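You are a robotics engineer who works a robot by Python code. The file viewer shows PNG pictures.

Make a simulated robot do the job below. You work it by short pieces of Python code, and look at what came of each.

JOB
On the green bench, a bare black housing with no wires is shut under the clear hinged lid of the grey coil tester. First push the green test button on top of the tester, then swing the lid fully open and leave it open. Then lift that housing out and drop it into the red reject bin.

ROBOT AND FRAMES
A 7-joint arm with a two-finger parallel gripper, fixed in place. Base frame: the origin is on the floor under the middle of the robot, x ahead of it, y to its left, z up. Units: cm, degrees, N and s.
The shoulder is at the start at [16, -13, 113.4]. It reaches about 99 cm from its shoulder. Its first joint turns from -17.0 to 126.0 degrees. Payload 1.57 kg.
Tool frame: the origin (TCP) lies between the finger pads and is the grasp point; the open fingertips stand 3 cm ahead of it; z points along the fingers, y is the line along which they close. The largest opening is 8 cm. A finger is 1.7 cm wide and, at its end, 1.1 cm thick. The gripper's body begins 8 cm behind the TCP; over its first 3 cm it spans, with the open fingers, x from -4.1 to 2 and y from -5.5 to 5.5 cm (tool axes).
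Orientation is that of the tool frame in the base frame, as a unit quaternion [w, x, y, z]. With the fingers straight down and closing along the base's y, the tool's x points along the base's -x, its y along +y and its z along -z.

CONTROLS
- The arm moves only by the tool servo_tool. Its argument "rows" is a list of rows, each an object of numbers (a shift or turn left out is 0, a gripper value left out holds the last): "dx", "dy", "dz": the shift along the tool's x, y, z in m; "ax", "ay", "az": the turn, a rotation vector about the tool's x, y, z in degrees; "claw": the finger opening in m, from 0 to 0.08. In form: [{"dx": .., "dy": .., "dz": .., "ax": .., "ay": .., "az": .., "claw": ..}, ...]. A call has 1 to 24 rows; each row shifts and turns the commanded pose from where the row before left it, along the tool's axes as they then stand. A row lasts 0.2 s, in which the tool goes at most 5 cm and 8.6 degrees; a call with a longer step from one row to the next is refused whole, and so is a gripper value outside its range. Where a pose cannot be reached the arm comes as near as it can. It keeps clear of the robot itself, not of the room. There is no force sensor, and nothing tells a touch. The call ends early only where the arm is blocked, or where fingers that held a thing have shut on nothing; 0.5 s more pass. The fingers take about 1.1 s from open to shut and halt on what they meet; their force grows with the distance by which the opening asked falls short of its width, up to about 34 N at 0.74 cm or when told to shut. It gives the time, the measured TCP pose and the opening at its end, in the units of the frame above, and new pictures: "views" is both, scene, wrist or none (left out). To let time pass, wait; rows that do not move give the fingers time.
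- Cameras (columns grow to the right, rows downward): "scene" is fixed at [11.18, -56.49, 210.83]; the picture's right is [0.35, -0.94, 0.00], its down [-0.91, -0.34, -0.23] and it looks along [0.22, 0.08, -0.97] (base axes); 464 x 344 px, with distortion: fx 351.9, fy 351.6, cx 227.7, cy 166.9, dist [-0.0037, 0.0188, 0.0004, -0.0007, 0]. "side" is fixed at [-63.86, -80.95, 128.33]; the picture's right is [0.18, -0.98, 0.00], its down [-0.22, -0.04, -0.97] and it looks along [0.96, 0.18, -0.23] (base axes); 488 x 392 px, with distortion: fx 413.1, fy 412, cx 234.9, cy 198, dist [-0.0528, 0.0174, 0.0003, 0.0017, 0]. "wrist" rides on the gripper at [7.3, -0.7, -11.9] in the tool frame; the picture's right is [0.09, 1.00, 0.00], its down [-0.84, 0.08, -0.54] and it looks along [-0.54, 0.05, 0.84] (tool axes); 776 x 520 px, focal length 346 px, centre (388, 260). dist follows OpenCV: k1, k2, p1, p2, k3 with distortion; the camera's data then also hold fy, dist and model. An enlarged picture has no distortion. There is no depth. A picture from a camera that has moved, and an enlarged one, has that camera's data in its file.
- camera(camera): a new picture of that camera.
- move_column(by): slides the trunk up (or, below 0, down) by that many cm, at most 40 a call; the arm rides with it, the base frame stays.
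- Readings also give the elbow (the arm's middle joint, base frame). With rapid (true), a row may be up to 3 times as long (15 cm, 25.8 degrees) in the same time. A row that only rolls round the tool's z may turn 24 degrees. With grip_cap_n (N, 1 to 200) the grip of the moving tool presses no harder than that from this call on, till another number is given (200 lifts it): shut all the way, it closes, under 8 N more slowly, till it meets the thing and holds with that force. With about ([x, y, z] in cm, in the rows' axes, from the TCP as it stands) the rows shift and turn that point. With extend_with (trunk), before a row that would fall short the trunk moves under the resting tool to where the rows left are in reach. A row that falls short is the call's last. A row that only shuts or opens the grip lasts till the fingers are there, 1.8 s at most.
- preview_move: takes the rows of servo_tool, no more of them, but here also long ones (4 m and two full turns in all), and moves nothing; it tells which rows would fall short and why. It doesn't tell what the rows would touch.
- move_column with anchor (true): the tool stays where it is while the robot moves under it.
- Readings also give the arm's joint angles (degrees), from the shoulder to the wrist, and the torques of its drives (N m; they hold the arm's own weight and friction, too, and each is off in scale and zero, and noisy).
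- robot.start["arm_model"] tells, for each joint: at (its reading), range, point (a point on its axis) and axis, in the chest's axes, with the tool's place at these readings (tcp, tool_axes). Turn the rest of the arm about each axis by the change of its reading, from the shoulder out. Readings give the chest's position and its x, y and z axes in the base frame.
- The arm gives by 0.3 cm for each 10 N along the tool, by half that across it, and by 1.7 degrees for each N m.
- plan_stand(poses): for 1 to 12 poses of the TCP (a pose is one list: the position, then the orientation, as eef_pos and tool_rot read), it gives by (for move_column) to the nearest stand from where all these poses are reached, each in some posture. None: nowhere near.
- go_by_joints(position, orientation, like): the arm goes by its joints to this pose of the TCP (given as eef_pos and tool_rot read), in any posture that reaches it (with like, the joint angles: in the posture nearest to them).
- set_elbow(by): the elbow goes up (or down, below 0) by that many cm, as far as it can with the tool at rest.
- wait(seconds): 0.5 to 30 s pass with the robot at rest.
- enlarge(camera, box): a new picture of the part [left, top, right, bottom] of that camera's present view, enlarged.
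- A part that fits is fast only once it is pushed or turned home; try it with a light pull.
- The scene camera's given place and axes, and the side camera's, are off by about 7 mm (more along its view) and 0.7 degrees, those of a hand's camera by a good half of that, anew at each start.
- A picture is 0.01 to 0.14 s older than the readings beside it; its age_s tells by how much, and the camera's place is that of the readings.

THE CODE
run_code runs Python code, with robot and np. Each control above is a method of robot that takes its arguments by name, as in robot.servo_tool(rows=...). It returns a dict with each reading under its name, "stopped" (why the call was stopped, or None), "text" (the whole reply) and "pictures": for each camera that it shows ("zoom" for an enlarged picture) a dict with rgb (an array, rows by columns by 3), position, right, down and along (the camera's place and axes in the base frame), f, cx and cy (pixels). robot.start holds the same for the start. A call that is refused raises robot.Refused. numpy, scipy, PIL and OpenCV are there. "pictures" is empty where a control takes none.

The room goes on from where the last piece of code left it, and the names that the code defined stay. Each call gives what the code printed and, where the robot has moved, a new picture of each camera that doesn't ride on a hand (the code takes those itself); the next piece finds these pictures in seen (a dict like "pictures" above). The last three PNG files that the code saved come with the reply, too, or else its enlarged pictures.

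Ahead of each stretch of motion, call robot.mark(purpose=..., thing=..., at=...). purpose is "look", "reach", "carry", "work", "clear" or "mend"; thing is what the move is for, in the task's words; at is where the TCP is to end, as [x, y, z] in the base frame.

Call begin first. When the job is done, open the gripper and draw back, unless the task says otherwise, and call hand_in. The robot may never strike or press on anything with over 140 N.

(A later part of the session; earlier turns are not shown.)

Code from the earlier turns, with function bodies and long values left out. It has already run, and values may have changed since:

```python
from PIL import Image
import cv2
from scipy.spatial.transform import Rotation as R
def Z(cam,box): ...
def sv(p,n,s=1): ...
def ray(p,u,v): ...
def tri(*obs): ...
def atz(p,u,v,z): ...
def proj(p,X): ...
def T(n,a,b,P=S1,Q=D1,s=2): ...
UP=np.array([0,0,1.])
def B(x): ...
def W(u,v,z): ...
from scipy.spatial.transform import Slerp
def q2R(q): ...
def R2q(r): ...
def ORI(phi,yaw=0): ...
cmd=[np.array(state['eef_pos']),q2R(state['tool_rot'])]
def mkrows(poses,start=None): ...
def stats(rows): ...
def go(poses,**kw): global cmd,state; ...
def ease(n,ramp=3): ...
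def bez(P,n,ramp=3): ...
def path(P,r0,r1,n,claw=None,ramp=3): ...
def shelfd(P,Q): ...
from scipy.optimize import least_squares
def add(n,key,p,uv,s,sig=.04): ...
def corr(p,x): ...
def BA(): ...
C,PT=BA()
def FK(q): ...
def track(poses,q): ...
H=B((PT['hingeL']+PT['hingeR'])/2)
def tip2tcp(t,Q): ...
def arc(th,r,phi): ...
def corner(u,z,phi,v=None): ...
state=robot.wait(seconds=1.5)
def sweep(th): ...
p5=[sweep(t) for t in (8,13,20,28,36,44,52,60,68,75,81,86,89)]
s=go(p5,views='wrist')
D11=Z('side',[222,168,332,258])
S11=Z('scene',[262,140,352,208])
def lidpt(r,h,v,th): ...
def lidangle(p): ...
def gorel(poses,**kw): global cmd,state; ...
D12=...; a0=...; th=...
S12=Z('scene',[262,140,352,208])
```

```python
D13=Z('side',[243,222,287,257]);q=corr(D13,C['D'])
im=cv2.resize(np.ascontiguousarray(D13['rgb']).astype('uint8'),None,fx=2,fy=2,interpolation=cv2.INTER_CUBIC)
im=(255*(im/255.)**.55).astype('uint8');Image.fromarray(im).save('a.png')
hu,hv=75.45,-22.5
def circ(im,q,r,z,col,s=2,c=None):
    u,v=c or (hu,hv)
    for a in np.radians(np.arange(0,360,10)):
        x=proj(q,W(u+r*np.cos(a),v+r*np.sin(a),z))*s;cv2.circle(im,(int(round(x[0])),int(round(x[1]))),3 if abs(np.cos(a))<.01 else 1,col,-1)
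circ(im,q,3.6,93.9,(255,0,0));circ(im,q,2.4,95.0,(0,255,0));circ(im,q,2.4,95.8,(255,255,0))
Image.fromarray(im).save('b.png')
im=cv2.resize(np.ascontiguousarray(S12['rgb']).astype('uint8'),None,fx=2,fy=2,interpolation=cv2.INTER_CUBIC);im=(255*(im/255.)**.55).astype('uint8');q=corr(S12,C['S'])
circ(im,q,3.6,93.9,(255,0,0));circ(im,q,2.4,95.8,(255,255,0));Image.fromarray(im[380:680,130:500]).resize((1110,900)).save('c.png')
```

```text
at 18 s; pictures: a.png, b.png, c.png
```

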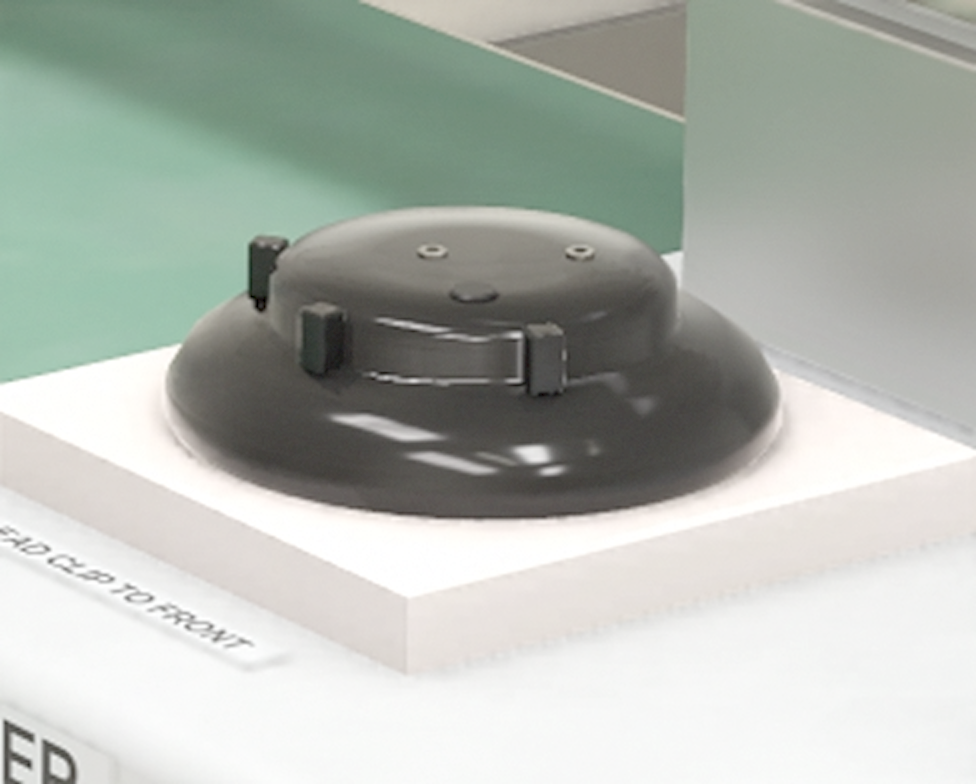

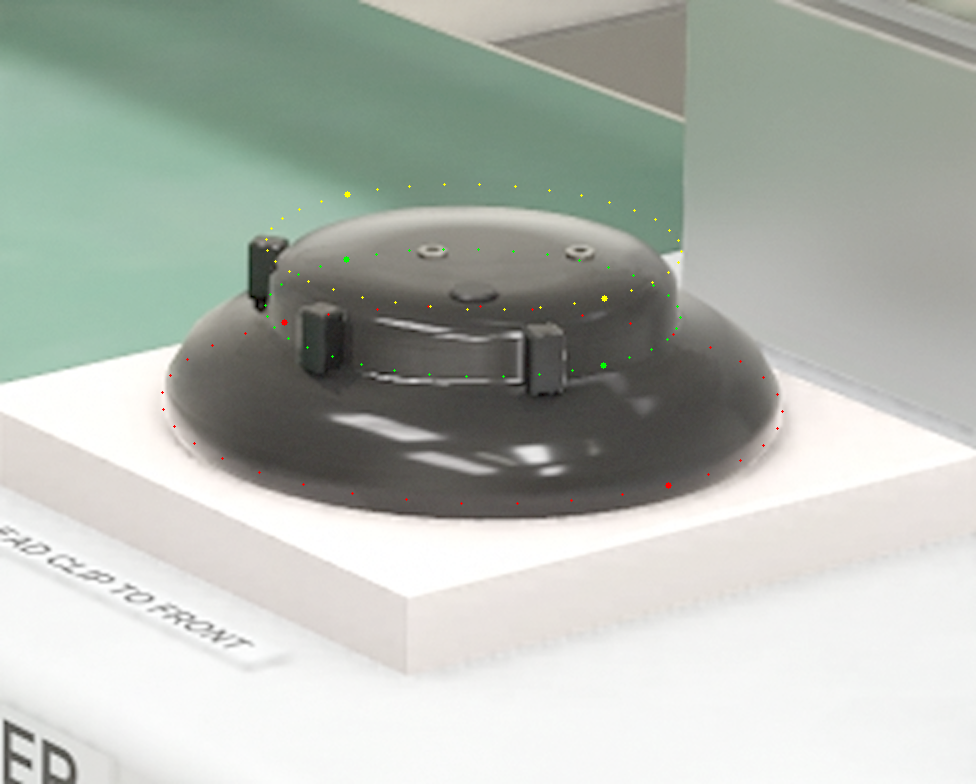

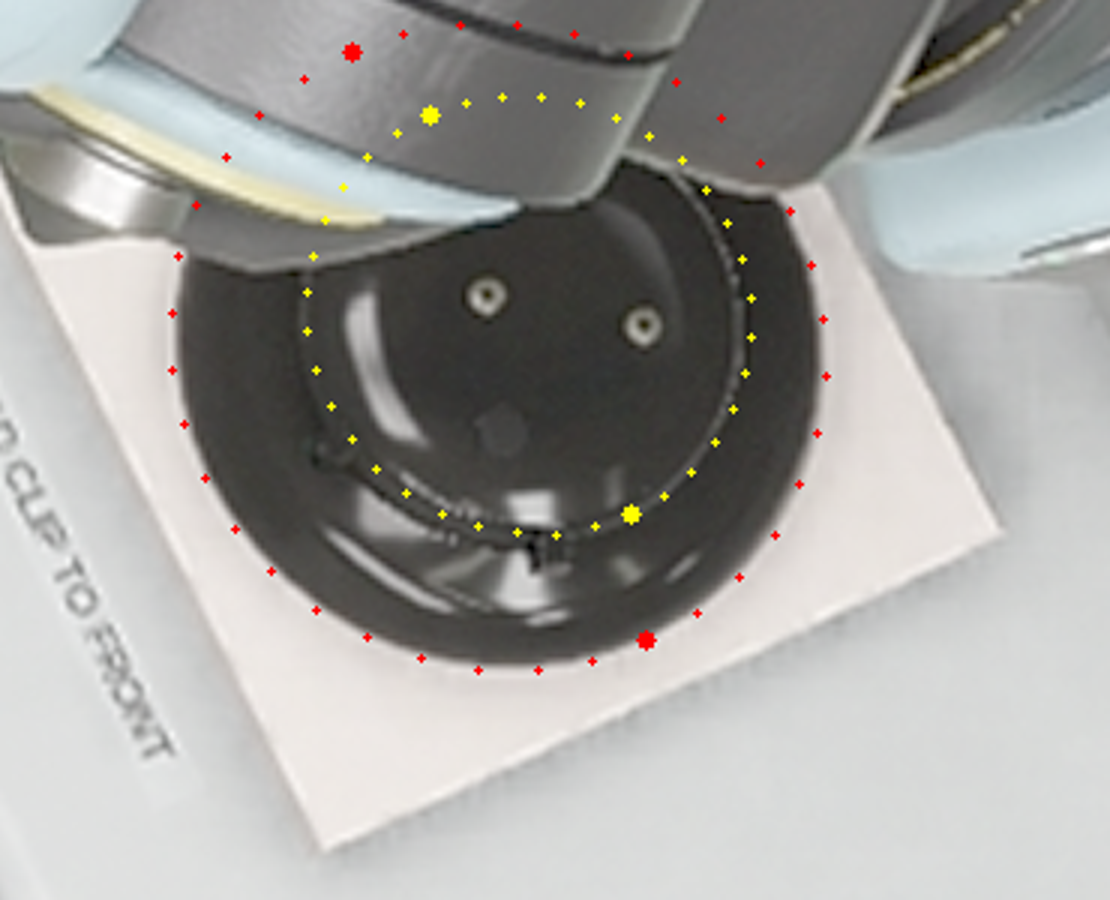

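```python
cmd=[cmd[0]+W(.55,.07,.16),cmd[1]]
GY=10
t0=cmd[0]+cmd[1].apply([0,0,3])
X,s_=bez([t0,t0+W(-5,0,0.3),W(hu,hv,103),W(hu,hv,97.3)],10,ramp=1)
k=np.clip((s_-.08)/.87,0,1);sl=Slerp([0,1],R.concatenate([cmd[1],ORI(90,GY)]))
p6=[(tip2tcp(x,sl(f)),sl(f),0 if i<2 else 6.6) for i,(x,f) in enumerate(zip(X,k))]
print(stats(mkrows(p6)),[shelfd(a,b) for a,b,c in p6]);print(np.array([B(x) for x in X]))
assert min(shelfd(a,b) for a,b,c in p6)>9
print(robot.preview_move(rows=mkrows(p6))['text'])
robot.mark(purpose='reach',thing='bare black housing',at=list(map(float,W(hu,hv,97.95))))
s=gorel(p6,views='wrist');W6=s['pictures']['wrist'];st6=s
print((cmd[1].inv()*q2R(state['tool_rot'])).as_rotvec(degrees=True))
W6z=Z('wrist',[260,120,520,294]);sv(W6z,'a',1.5)
D14=Z('side',[222,168,332,258]);sv(D14,'b',2);print(lidangle(D14))
D15=Z('side',[235,208,297,258]);sv(D15,'c',2)
```

```text
(10, np.float64(1.625842074159462), np.float64(5.775491324199097)) [12.3, 11.9, 11.4, 11.0, 10.6, 10.4, 10.4, 10.8, 11.8, 12.9]
[[ 83.87 -24.24 107.38]
 [ 82.24 -24.11 107.06]
 [ 80.71 -23.89 106.42]
 [ 79.34 -23.62 105.51]
 [ 78.14 -23.33 104.38]
 [ 77.14 -23.06 103.07]
 [ 76.36 -22.82 101.62]
 [ 75.81 -22.63 100.05]
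 [ 75.51 -22.52  98.41]
 [ 75.45 -22.5   97.3 ]]
every row is in reach
20.7 None bench [ 75.61 -22.59 100.31] err [ 0.16 -0.09  0.01] gap 6.62 [0.38, -24.54, -0.63, -8.24, -0.03, 0.09, -0.09]
[-0.10333769 -0.32774528  0.02239106]
(np.float64(102.6), np.float64(1.0), 207)
at 21 s; pictures: scene, side, a.png, b.png, c.png
```

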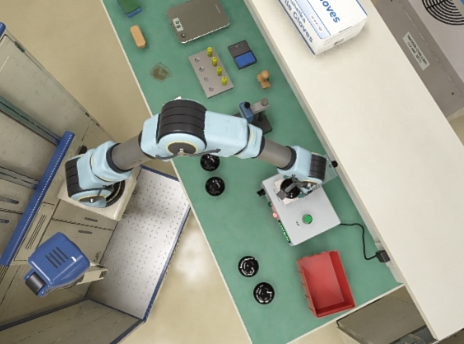

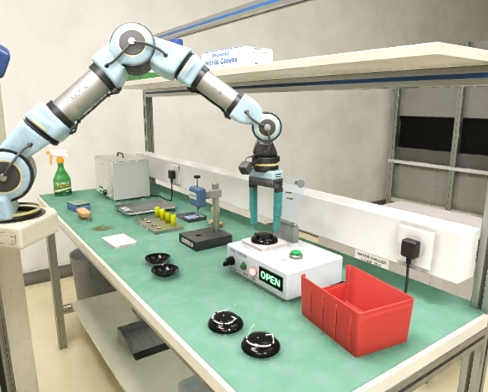

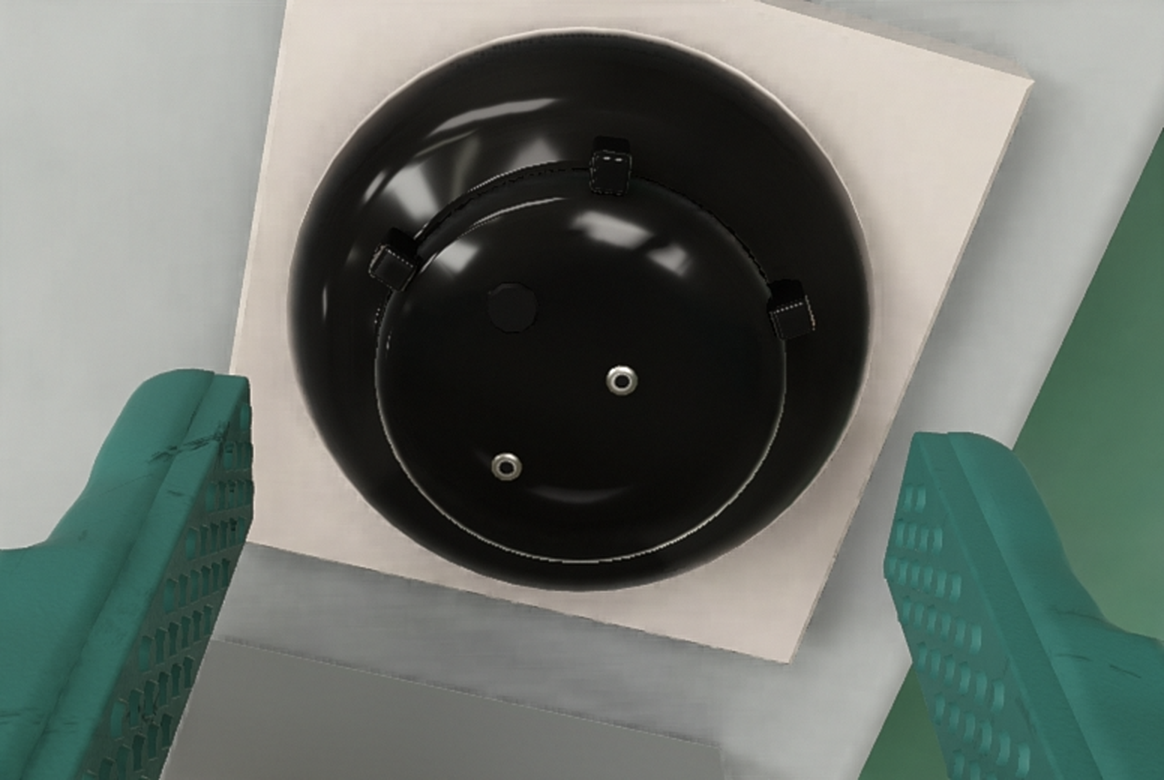

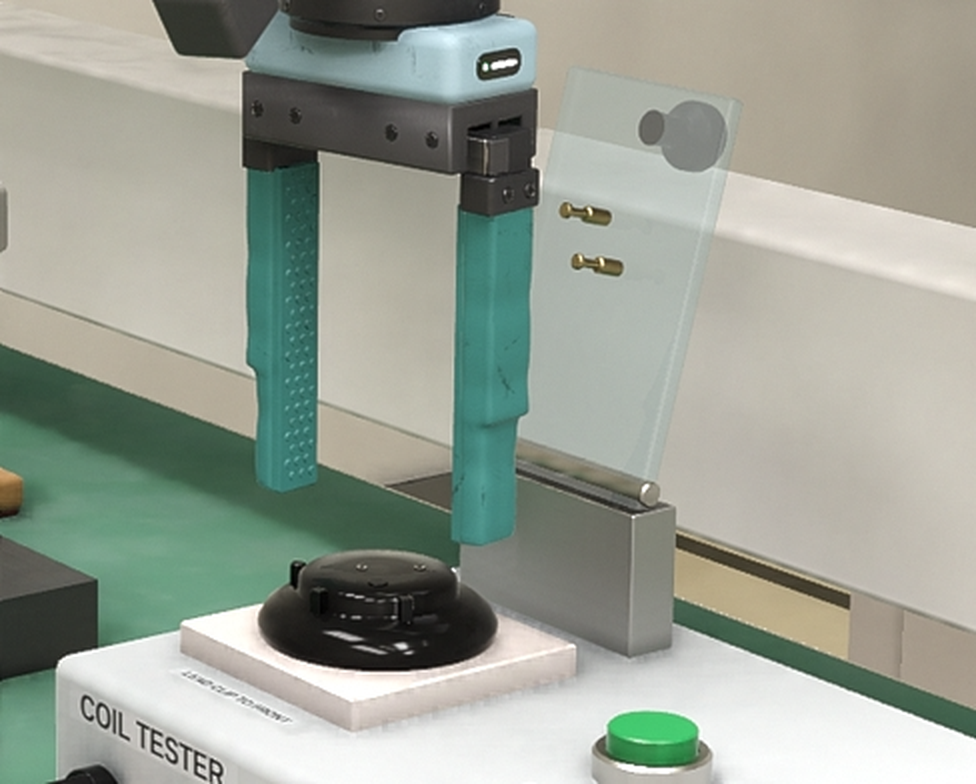

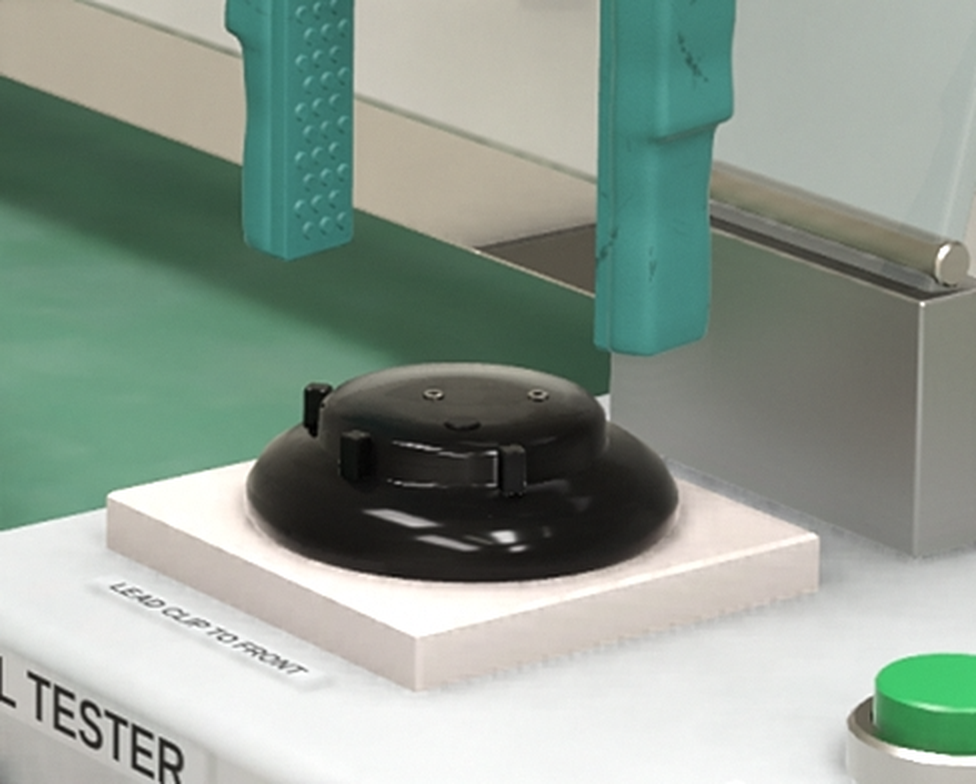

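```python
q=corr(D15,C['D']);R6=q2R(state['tool_rot']);P6=np.array(state['eef_pos'])
for x,y in [(.7,3.3),(-.7,3.3),(.7,-3.3)]: print(proj(q,P6+R6.apply([x,y,3]))*2)
# wrist camera pose from the nest, then fingertips by triangulation
ey1=tri((q,433/2,394/2),(corr(S12,C['S']),292/2,479/2))[0];ey2=tri((q,537/2,395/2),(corr(S12,C['S']),344.5/2,489/2))[0];print(B(ey1),B(ey2))
nBL=PT['nestFL']+PT['nestBR']-PT['nestFR']
ob=[(PT['nestFL'],(1033,81)),(nBL,(790,663)),(ey1,(622,380)),(ey2,(507,467))]
f=least_squares(lambda x:np.r_[np.concatenate([(proj(corr(W6z,x),X)*1.5-uv)/3 for X,uv in ob]),(x-C['W2'])/.2],C['W2']);print(f.x.round(2),C['W2'].round(2),f.cost)
w=corr(W6z,f.x)
a=tri((w,915/1.5,432/1.5),(q,144,130));b=tri((w,247/1.5,377/1.5),(q,297,172.5));print(B(a[0]),a[1],B(b[0]),b[1],'centre',B((a[0]+b[0])/2-R6.apply([.7,0,0])))
for uv in [(393,270),(610,175),(793,320)]:
    c=atz(w,uv[0]/1.5,uv[1]/1.5,95.7);print('clip in tool axes from the housing centre',R6.inv().apply(c-W(hu,hv,95.7)).round(2))
print([B(atz(w,u/1.5,v/1.5,95.5)) for u,v in [(376,380),(786,385),(580,562)]])
```

```text
[298.96509826 268.8891411 ]
[355.85656077 251.96555752]
[600.49866039 353.29433329]
[ 75.14 -22.13  95.69] [ 76.54 -23.13  95.68]
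[ 0.    0.07 -0.19 -0.11  0.34 -0.16] [ 0.07  0.29 -0.18  0.    0.38 -0.25] 2.2938776702916877
[ 74.19 -19.35  97.46] [0.02, 0.02] [ 75.33 -26.03  97.49] [0.01, 0.01] centre [ 75.45 -22.57  97.48]
clip in tool axes from the housing centre [ 1.3  -2.19 -0.01]
clip in tool axes from the housing centre [ 2.54  0.04 -0.01]
clip in tool axes from the housing centre [ 1.13  2.22 -0.  ]
[array([ 75.96, -24.82,  95.5 ]), array([ 74.8 , -20.28,  95.5 ]), array([ 77.67, -21.93,  95.5 ])]
at 21 s; pictures: none, as the robot has not moved
```

```python
g0=cmd[0].copy();Q=cmd[1];d=W(.04,.07,-2.52)
p7=[(g0+d*f,Q,c) for f,c in [(.35,6.2),(.7,5.8),(.92,5.8),(1,5.8),(1,5.8),(1,0)]]
robot.mark(purpose='reach',thing='bare black housing',at=list(map(float,g0+d)))
s=gorel(p7,grip_cap_n=20)
sv(Z('wrist',[260,140,520,314]),'a',1.5)
sv(Z('side',[235,208,297,258]),'c',2)
```

```text
22.7 None bench [ 75.58 -22.37  97.72] err [ 0.09  0.06 -0.06] gap 4.73 [0.01, -24.88, -0.87, -8.4, -0.06, 0.15, -0.06]
at 23 s; pictures: scene, side, a.png, c.png
```

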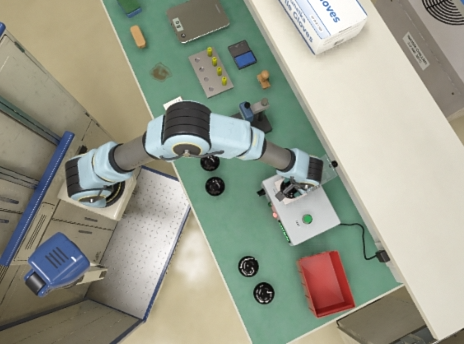

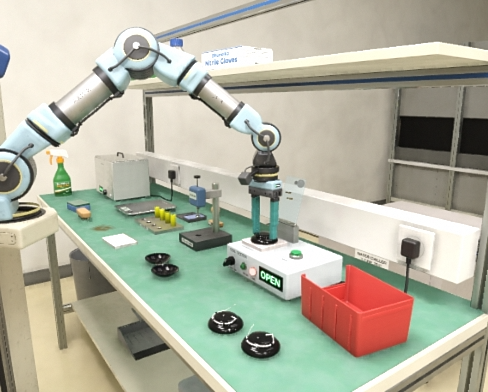

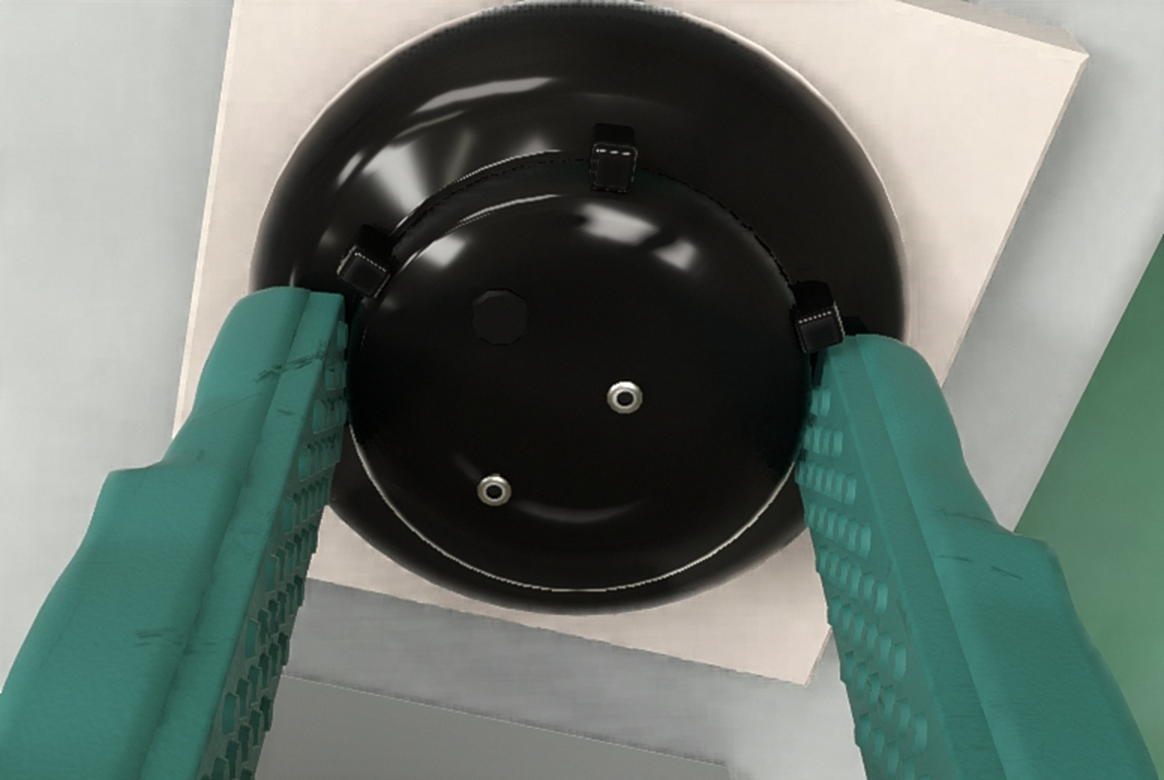

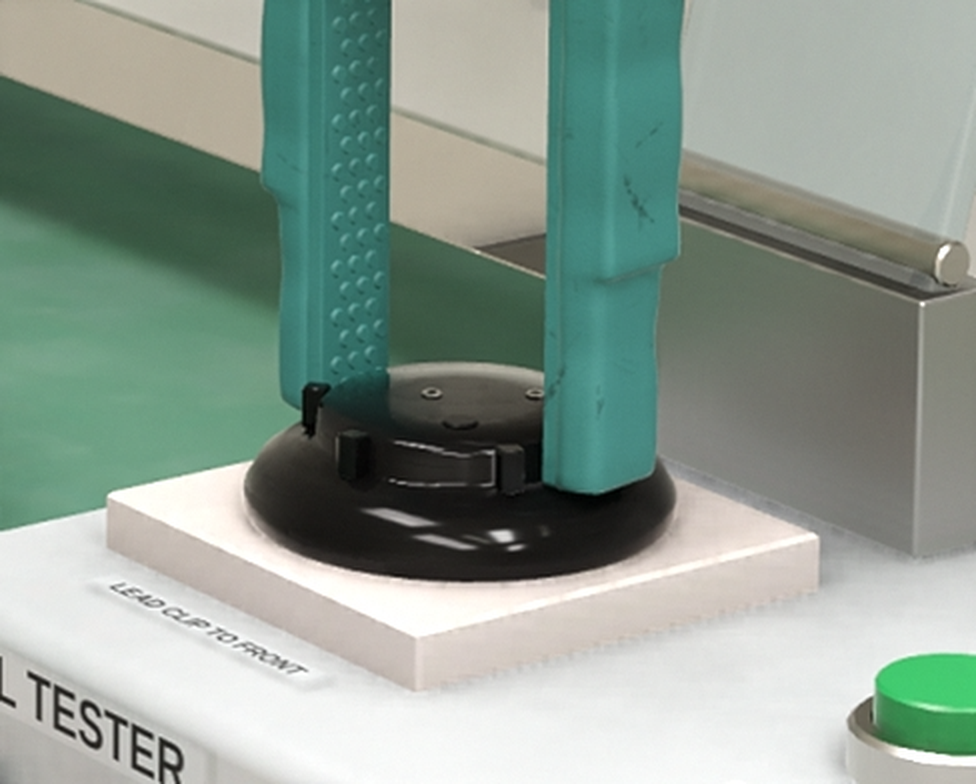

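```python
g1=cmd[0].copy()
dirn=W(.55,-.83,0);QB=R.from_rotvec(np.radians(12)*np.cross(-UP,dirn/np.linalg.norm(dirn)))*ORI(90,-10);print(B(QB.apply([0,0,1])))
tb=W(72.3,-53.7,89.8)
robot.mark(purpose='carry',thing='bare black housing',at=list(map(float,tip2tcp(tb,QB))))
s=gorel([(g1+UP*z,Q,0) for z in (.4,1.2,2.2,3.0)])
sv(Z('wrist',[260,140,520,314]),'a',1.5)
sv(Z('side',[235,208,297,258]),'c',2)
t0=cmd[0]+Q.apply([0,0,3])
X,s_=bez([t0,W(75,-27,100.5),W(72.8,-52,100.5),W(72.3,-53.7,101),tb],15,ramp=2)
k=np.clip(s_/.8,0,1);sl=Slerp([0,1],R.concatenate([Q,QB]))
p8=[(tip2tcp(x,sl(f)),sl(f),0) for x,f in zip(X,k)]
print(stats(mkrows(p8)),[shelfd(a,b) for a,b,c in p8]);print(np.array([B(x) for x in X]))
print(track(p8,state['joint angles'])[-5:].round(0));print(robot.preview_move(rows=mkrows(p8))['text'])
```

```text
[ 0.11 -0.17 -0.98]
23.9 None bench [ 75.58 -22.55 100.8 ] err [ 0.09 -0.12  0.02] gap 4.73 [-0.06, -24.17, -0.88, -9.04, -0.06, 0.22, -0.06]
(15, np.float64(2.851076322968365), np.float64(2.172794295992595)) [12.0, 11.5, 11.2, 11.1, 11.1, 11.2, 11.4, 11.8, 12.3, 13.1, 14.3, 16.4, 18.9, 21.1, 22.1]
[[ 75.38 -23.47  98.23]
 [ 75.17 -25.69  98.79]
 [ 74.9  -28.5   99.24]
 [ 74.63 -31.34  99.55]
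 [ 74.36 -34.18  99.76]
 [ 74.09 -37.03  99.9 ]
 [ 73.81 -39.88  99.95]
 [ 73.53 -42.73  99.89]
 [ 73.25 -45.57  99.67]
 [ 72.95 -48.37  99.18]
 [ 72.66 -51.    98.1 ]
 [ 72.43 -52.87  96.  ]
 [ 72.33 -53.57  93.23]
 [ 72.3  -53.69  90.95]
 [ 72.3  -53.7   89.8 ]]
[[ 80.  56. -22.  58.  19.  57. -46.]
 [ 82.  59. -22.  56.  20.  56. -46.]
 [ 82.  62. -21.  55.  20.  54. -46.]
 [ 83.  64. -21.  55.  21.  52. -46.]
 [ 83.  64. -21.  55.  21.  51. -47.]]
every row is in reach
at 24 s; pictures: scene, side, a.png, c.png
```

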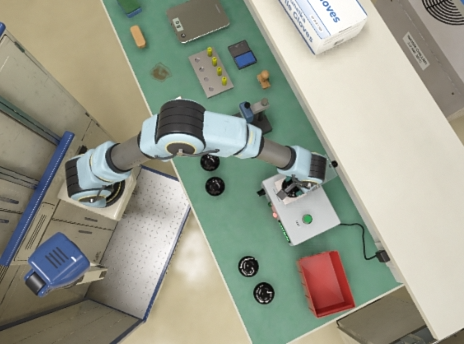

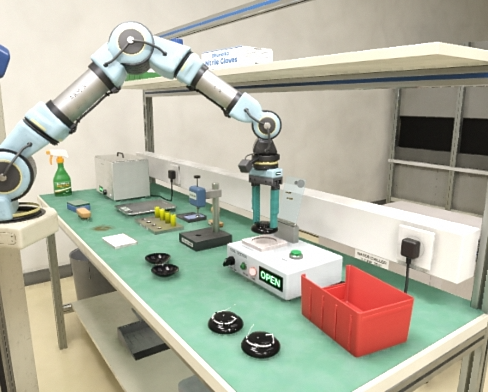

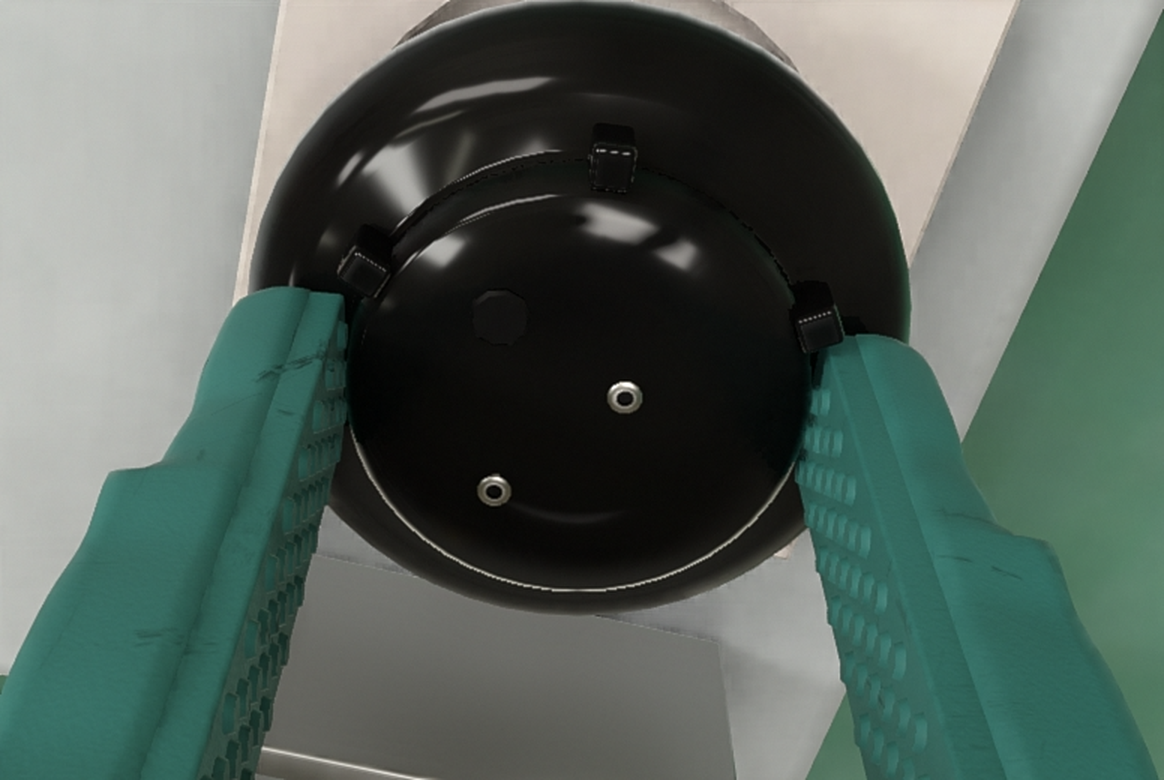

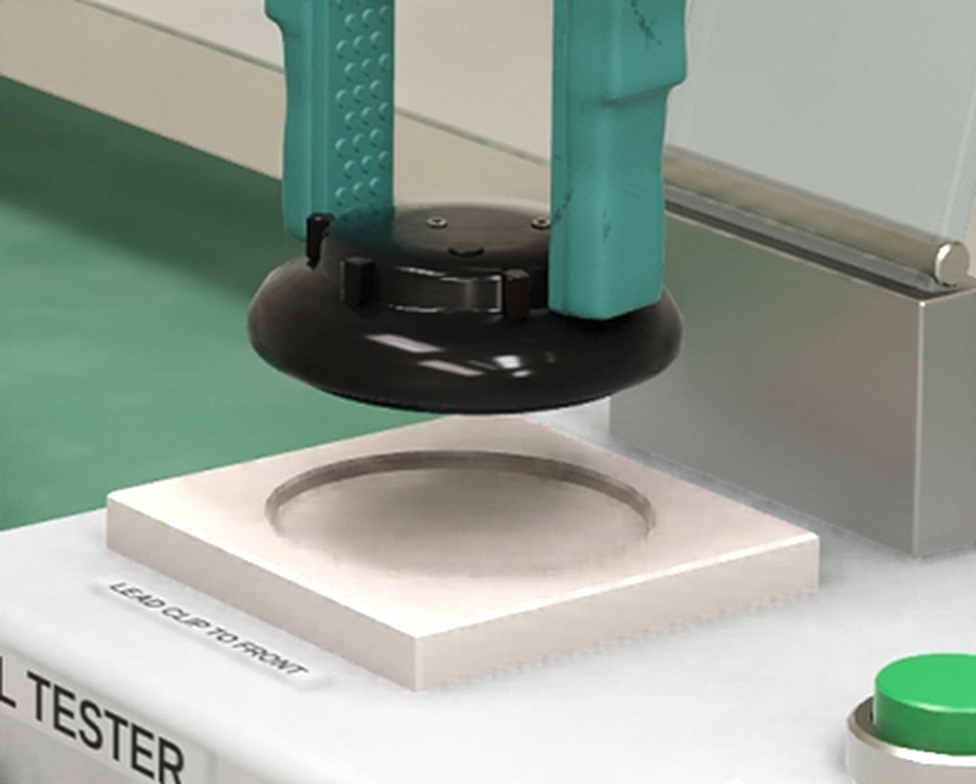

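```python
s=gorel(p8,views='wrist');sv(s['pictures']['wrist'],'a',1.5)
sv(Z('scene',[270,235,390,325]),'b',2)
```

```text
27.4 None bench [ 71.99 -53.31  92.77] err [ 0.04 -0.13  0.04] gap 4.73 [0.74, -30.32, -1.33, -8.87, -0.09, -0.18, -0.1]
at 27 s; pictures: scene, side, a.png, b.png
```

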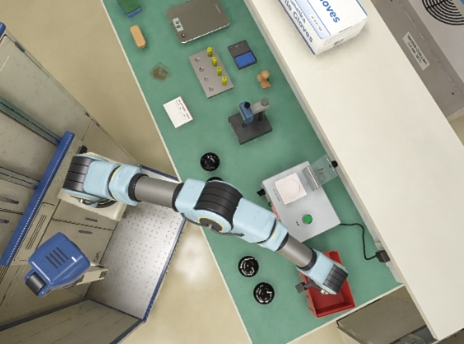

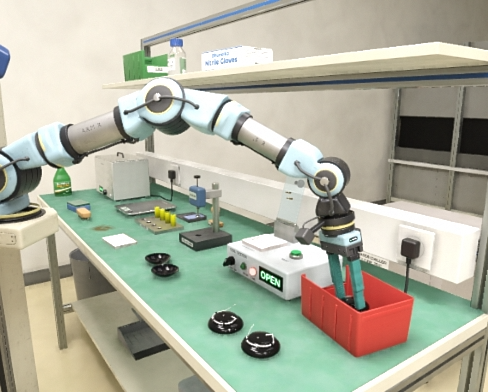

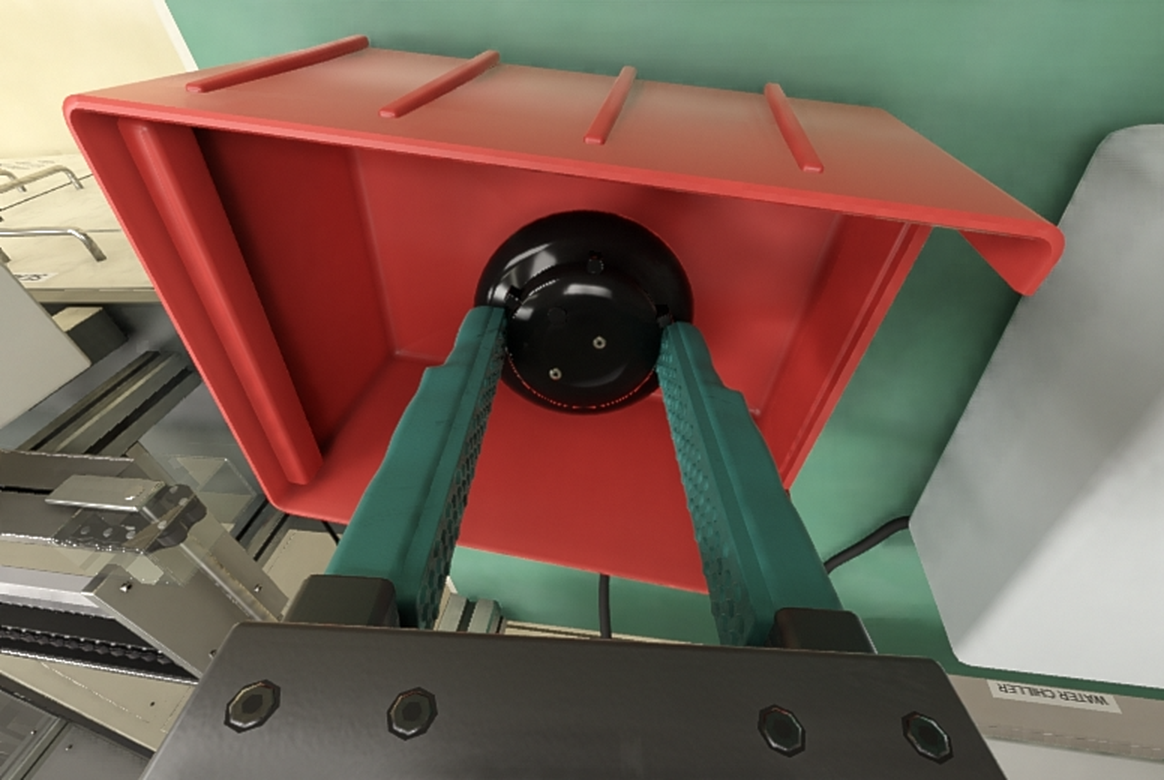

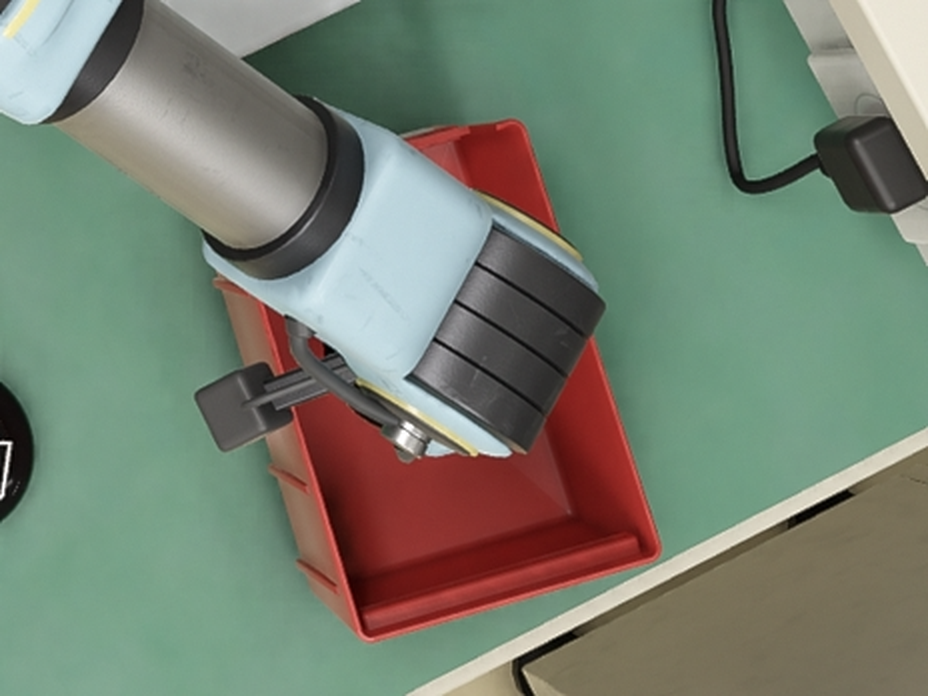

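```python
e0=cmd[0].copy();ax=QB.apply([0,0,1])
X,_=bez([e0,e0-13*ax,W(63,-46,108)],7,ramp=1)
p9=[(e0,QB,7.0)]+[(x,QB,8.0) for x in X]
print([shelfd(a,b) for a,b,c in p9],np.array([B(x+3*ax) for x in X]))
robot.mark(purpose='clear',thing='bare black housing',at=list(map(float,X[-1])))
s=gorel(p9,views='wrist');sv(s['pictures']['wrist'],'a',1.5)
sv(Z('scene',[200,140,420,325]),'b',2)
print(lidangle(Z('side',[222,168,332,258])))
sv(Z('side',[190,170,430,362]),'c',2)
```

```text
[22.1, 20.3, 17.8, 15.9, 14.8, 14.8, 16.0, 17.3] [[ 72.01 -53.3   91.87]
 [ 71.36 -52.58  94.9 ]
 [ 70.39 -51.67  97.8 ]
 [ 69.03 -50.55 100.44]
 [ 67.22 -49.19 102.68]
 [ 65.   -47.63 104.33]
 [ 63.34 -46.52 105.07]]
29.9 None bench [ 63.21 -46.03 107.8 ] err [ 0.21 -0.03 -0.2 ] gap 7.98 [0.11, -22.78, -1.55, -9.47, -0.14, 0.03, -0.01]
(np.float64(102.4), np.float64(1.2), 215)
at 30 s; pictures: scene, side, a.png, b.png, c.png
```

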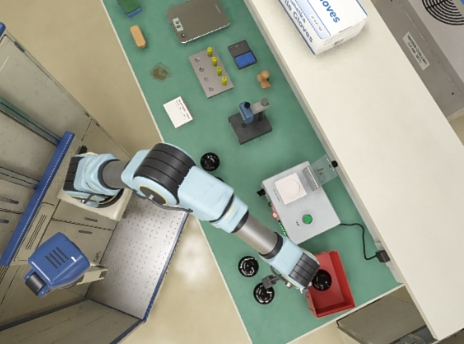

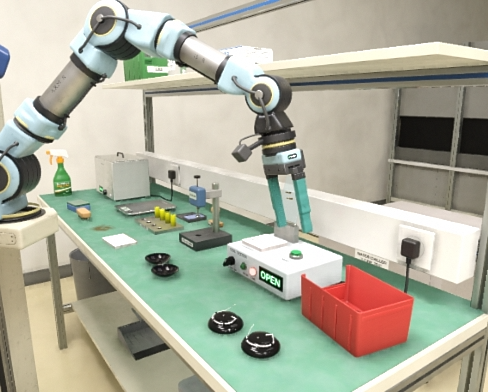

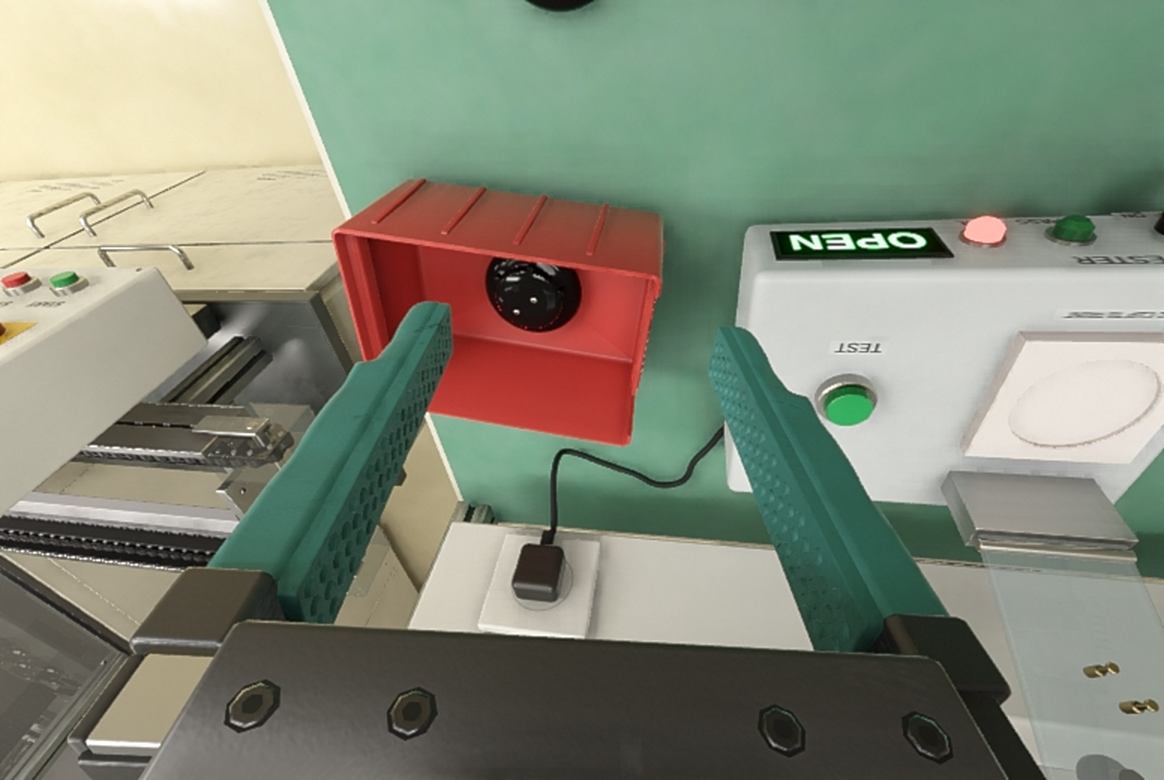

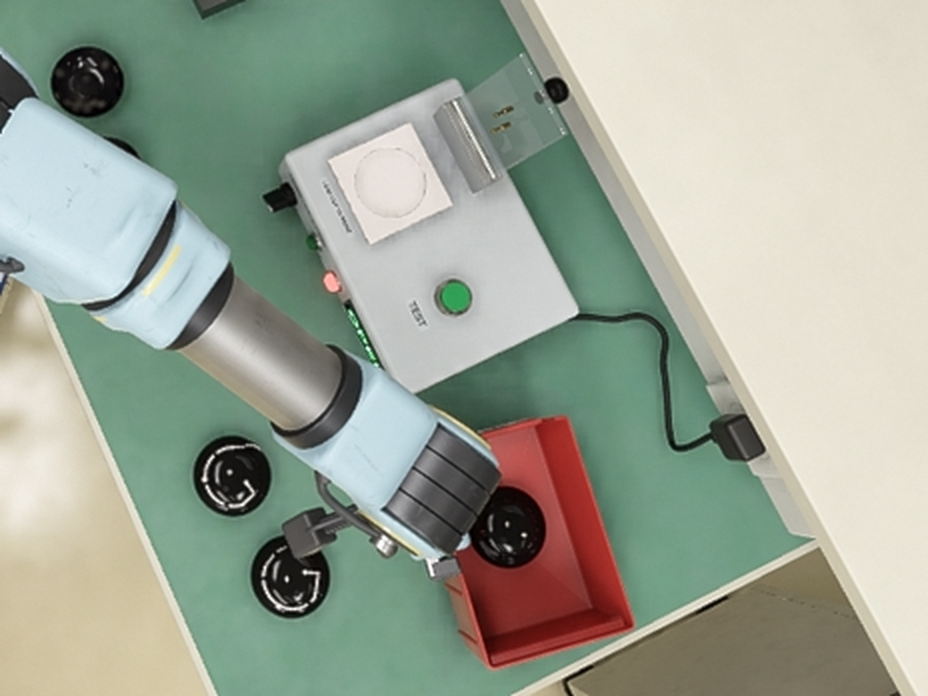

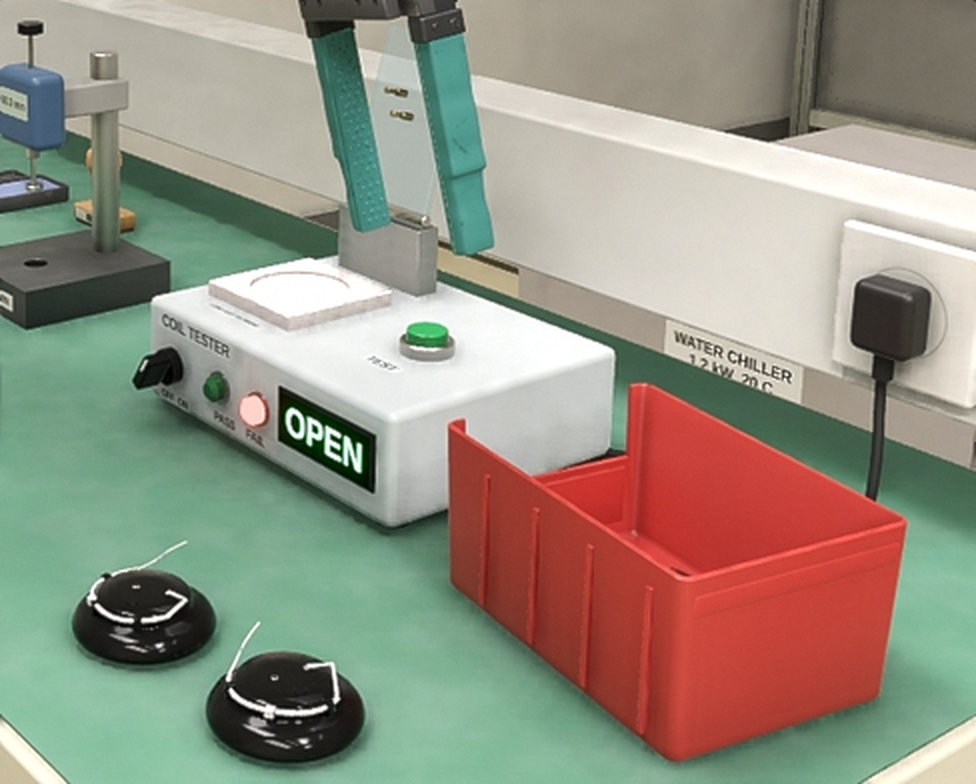

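Request:
hand_in()

```text
Handed in.
```

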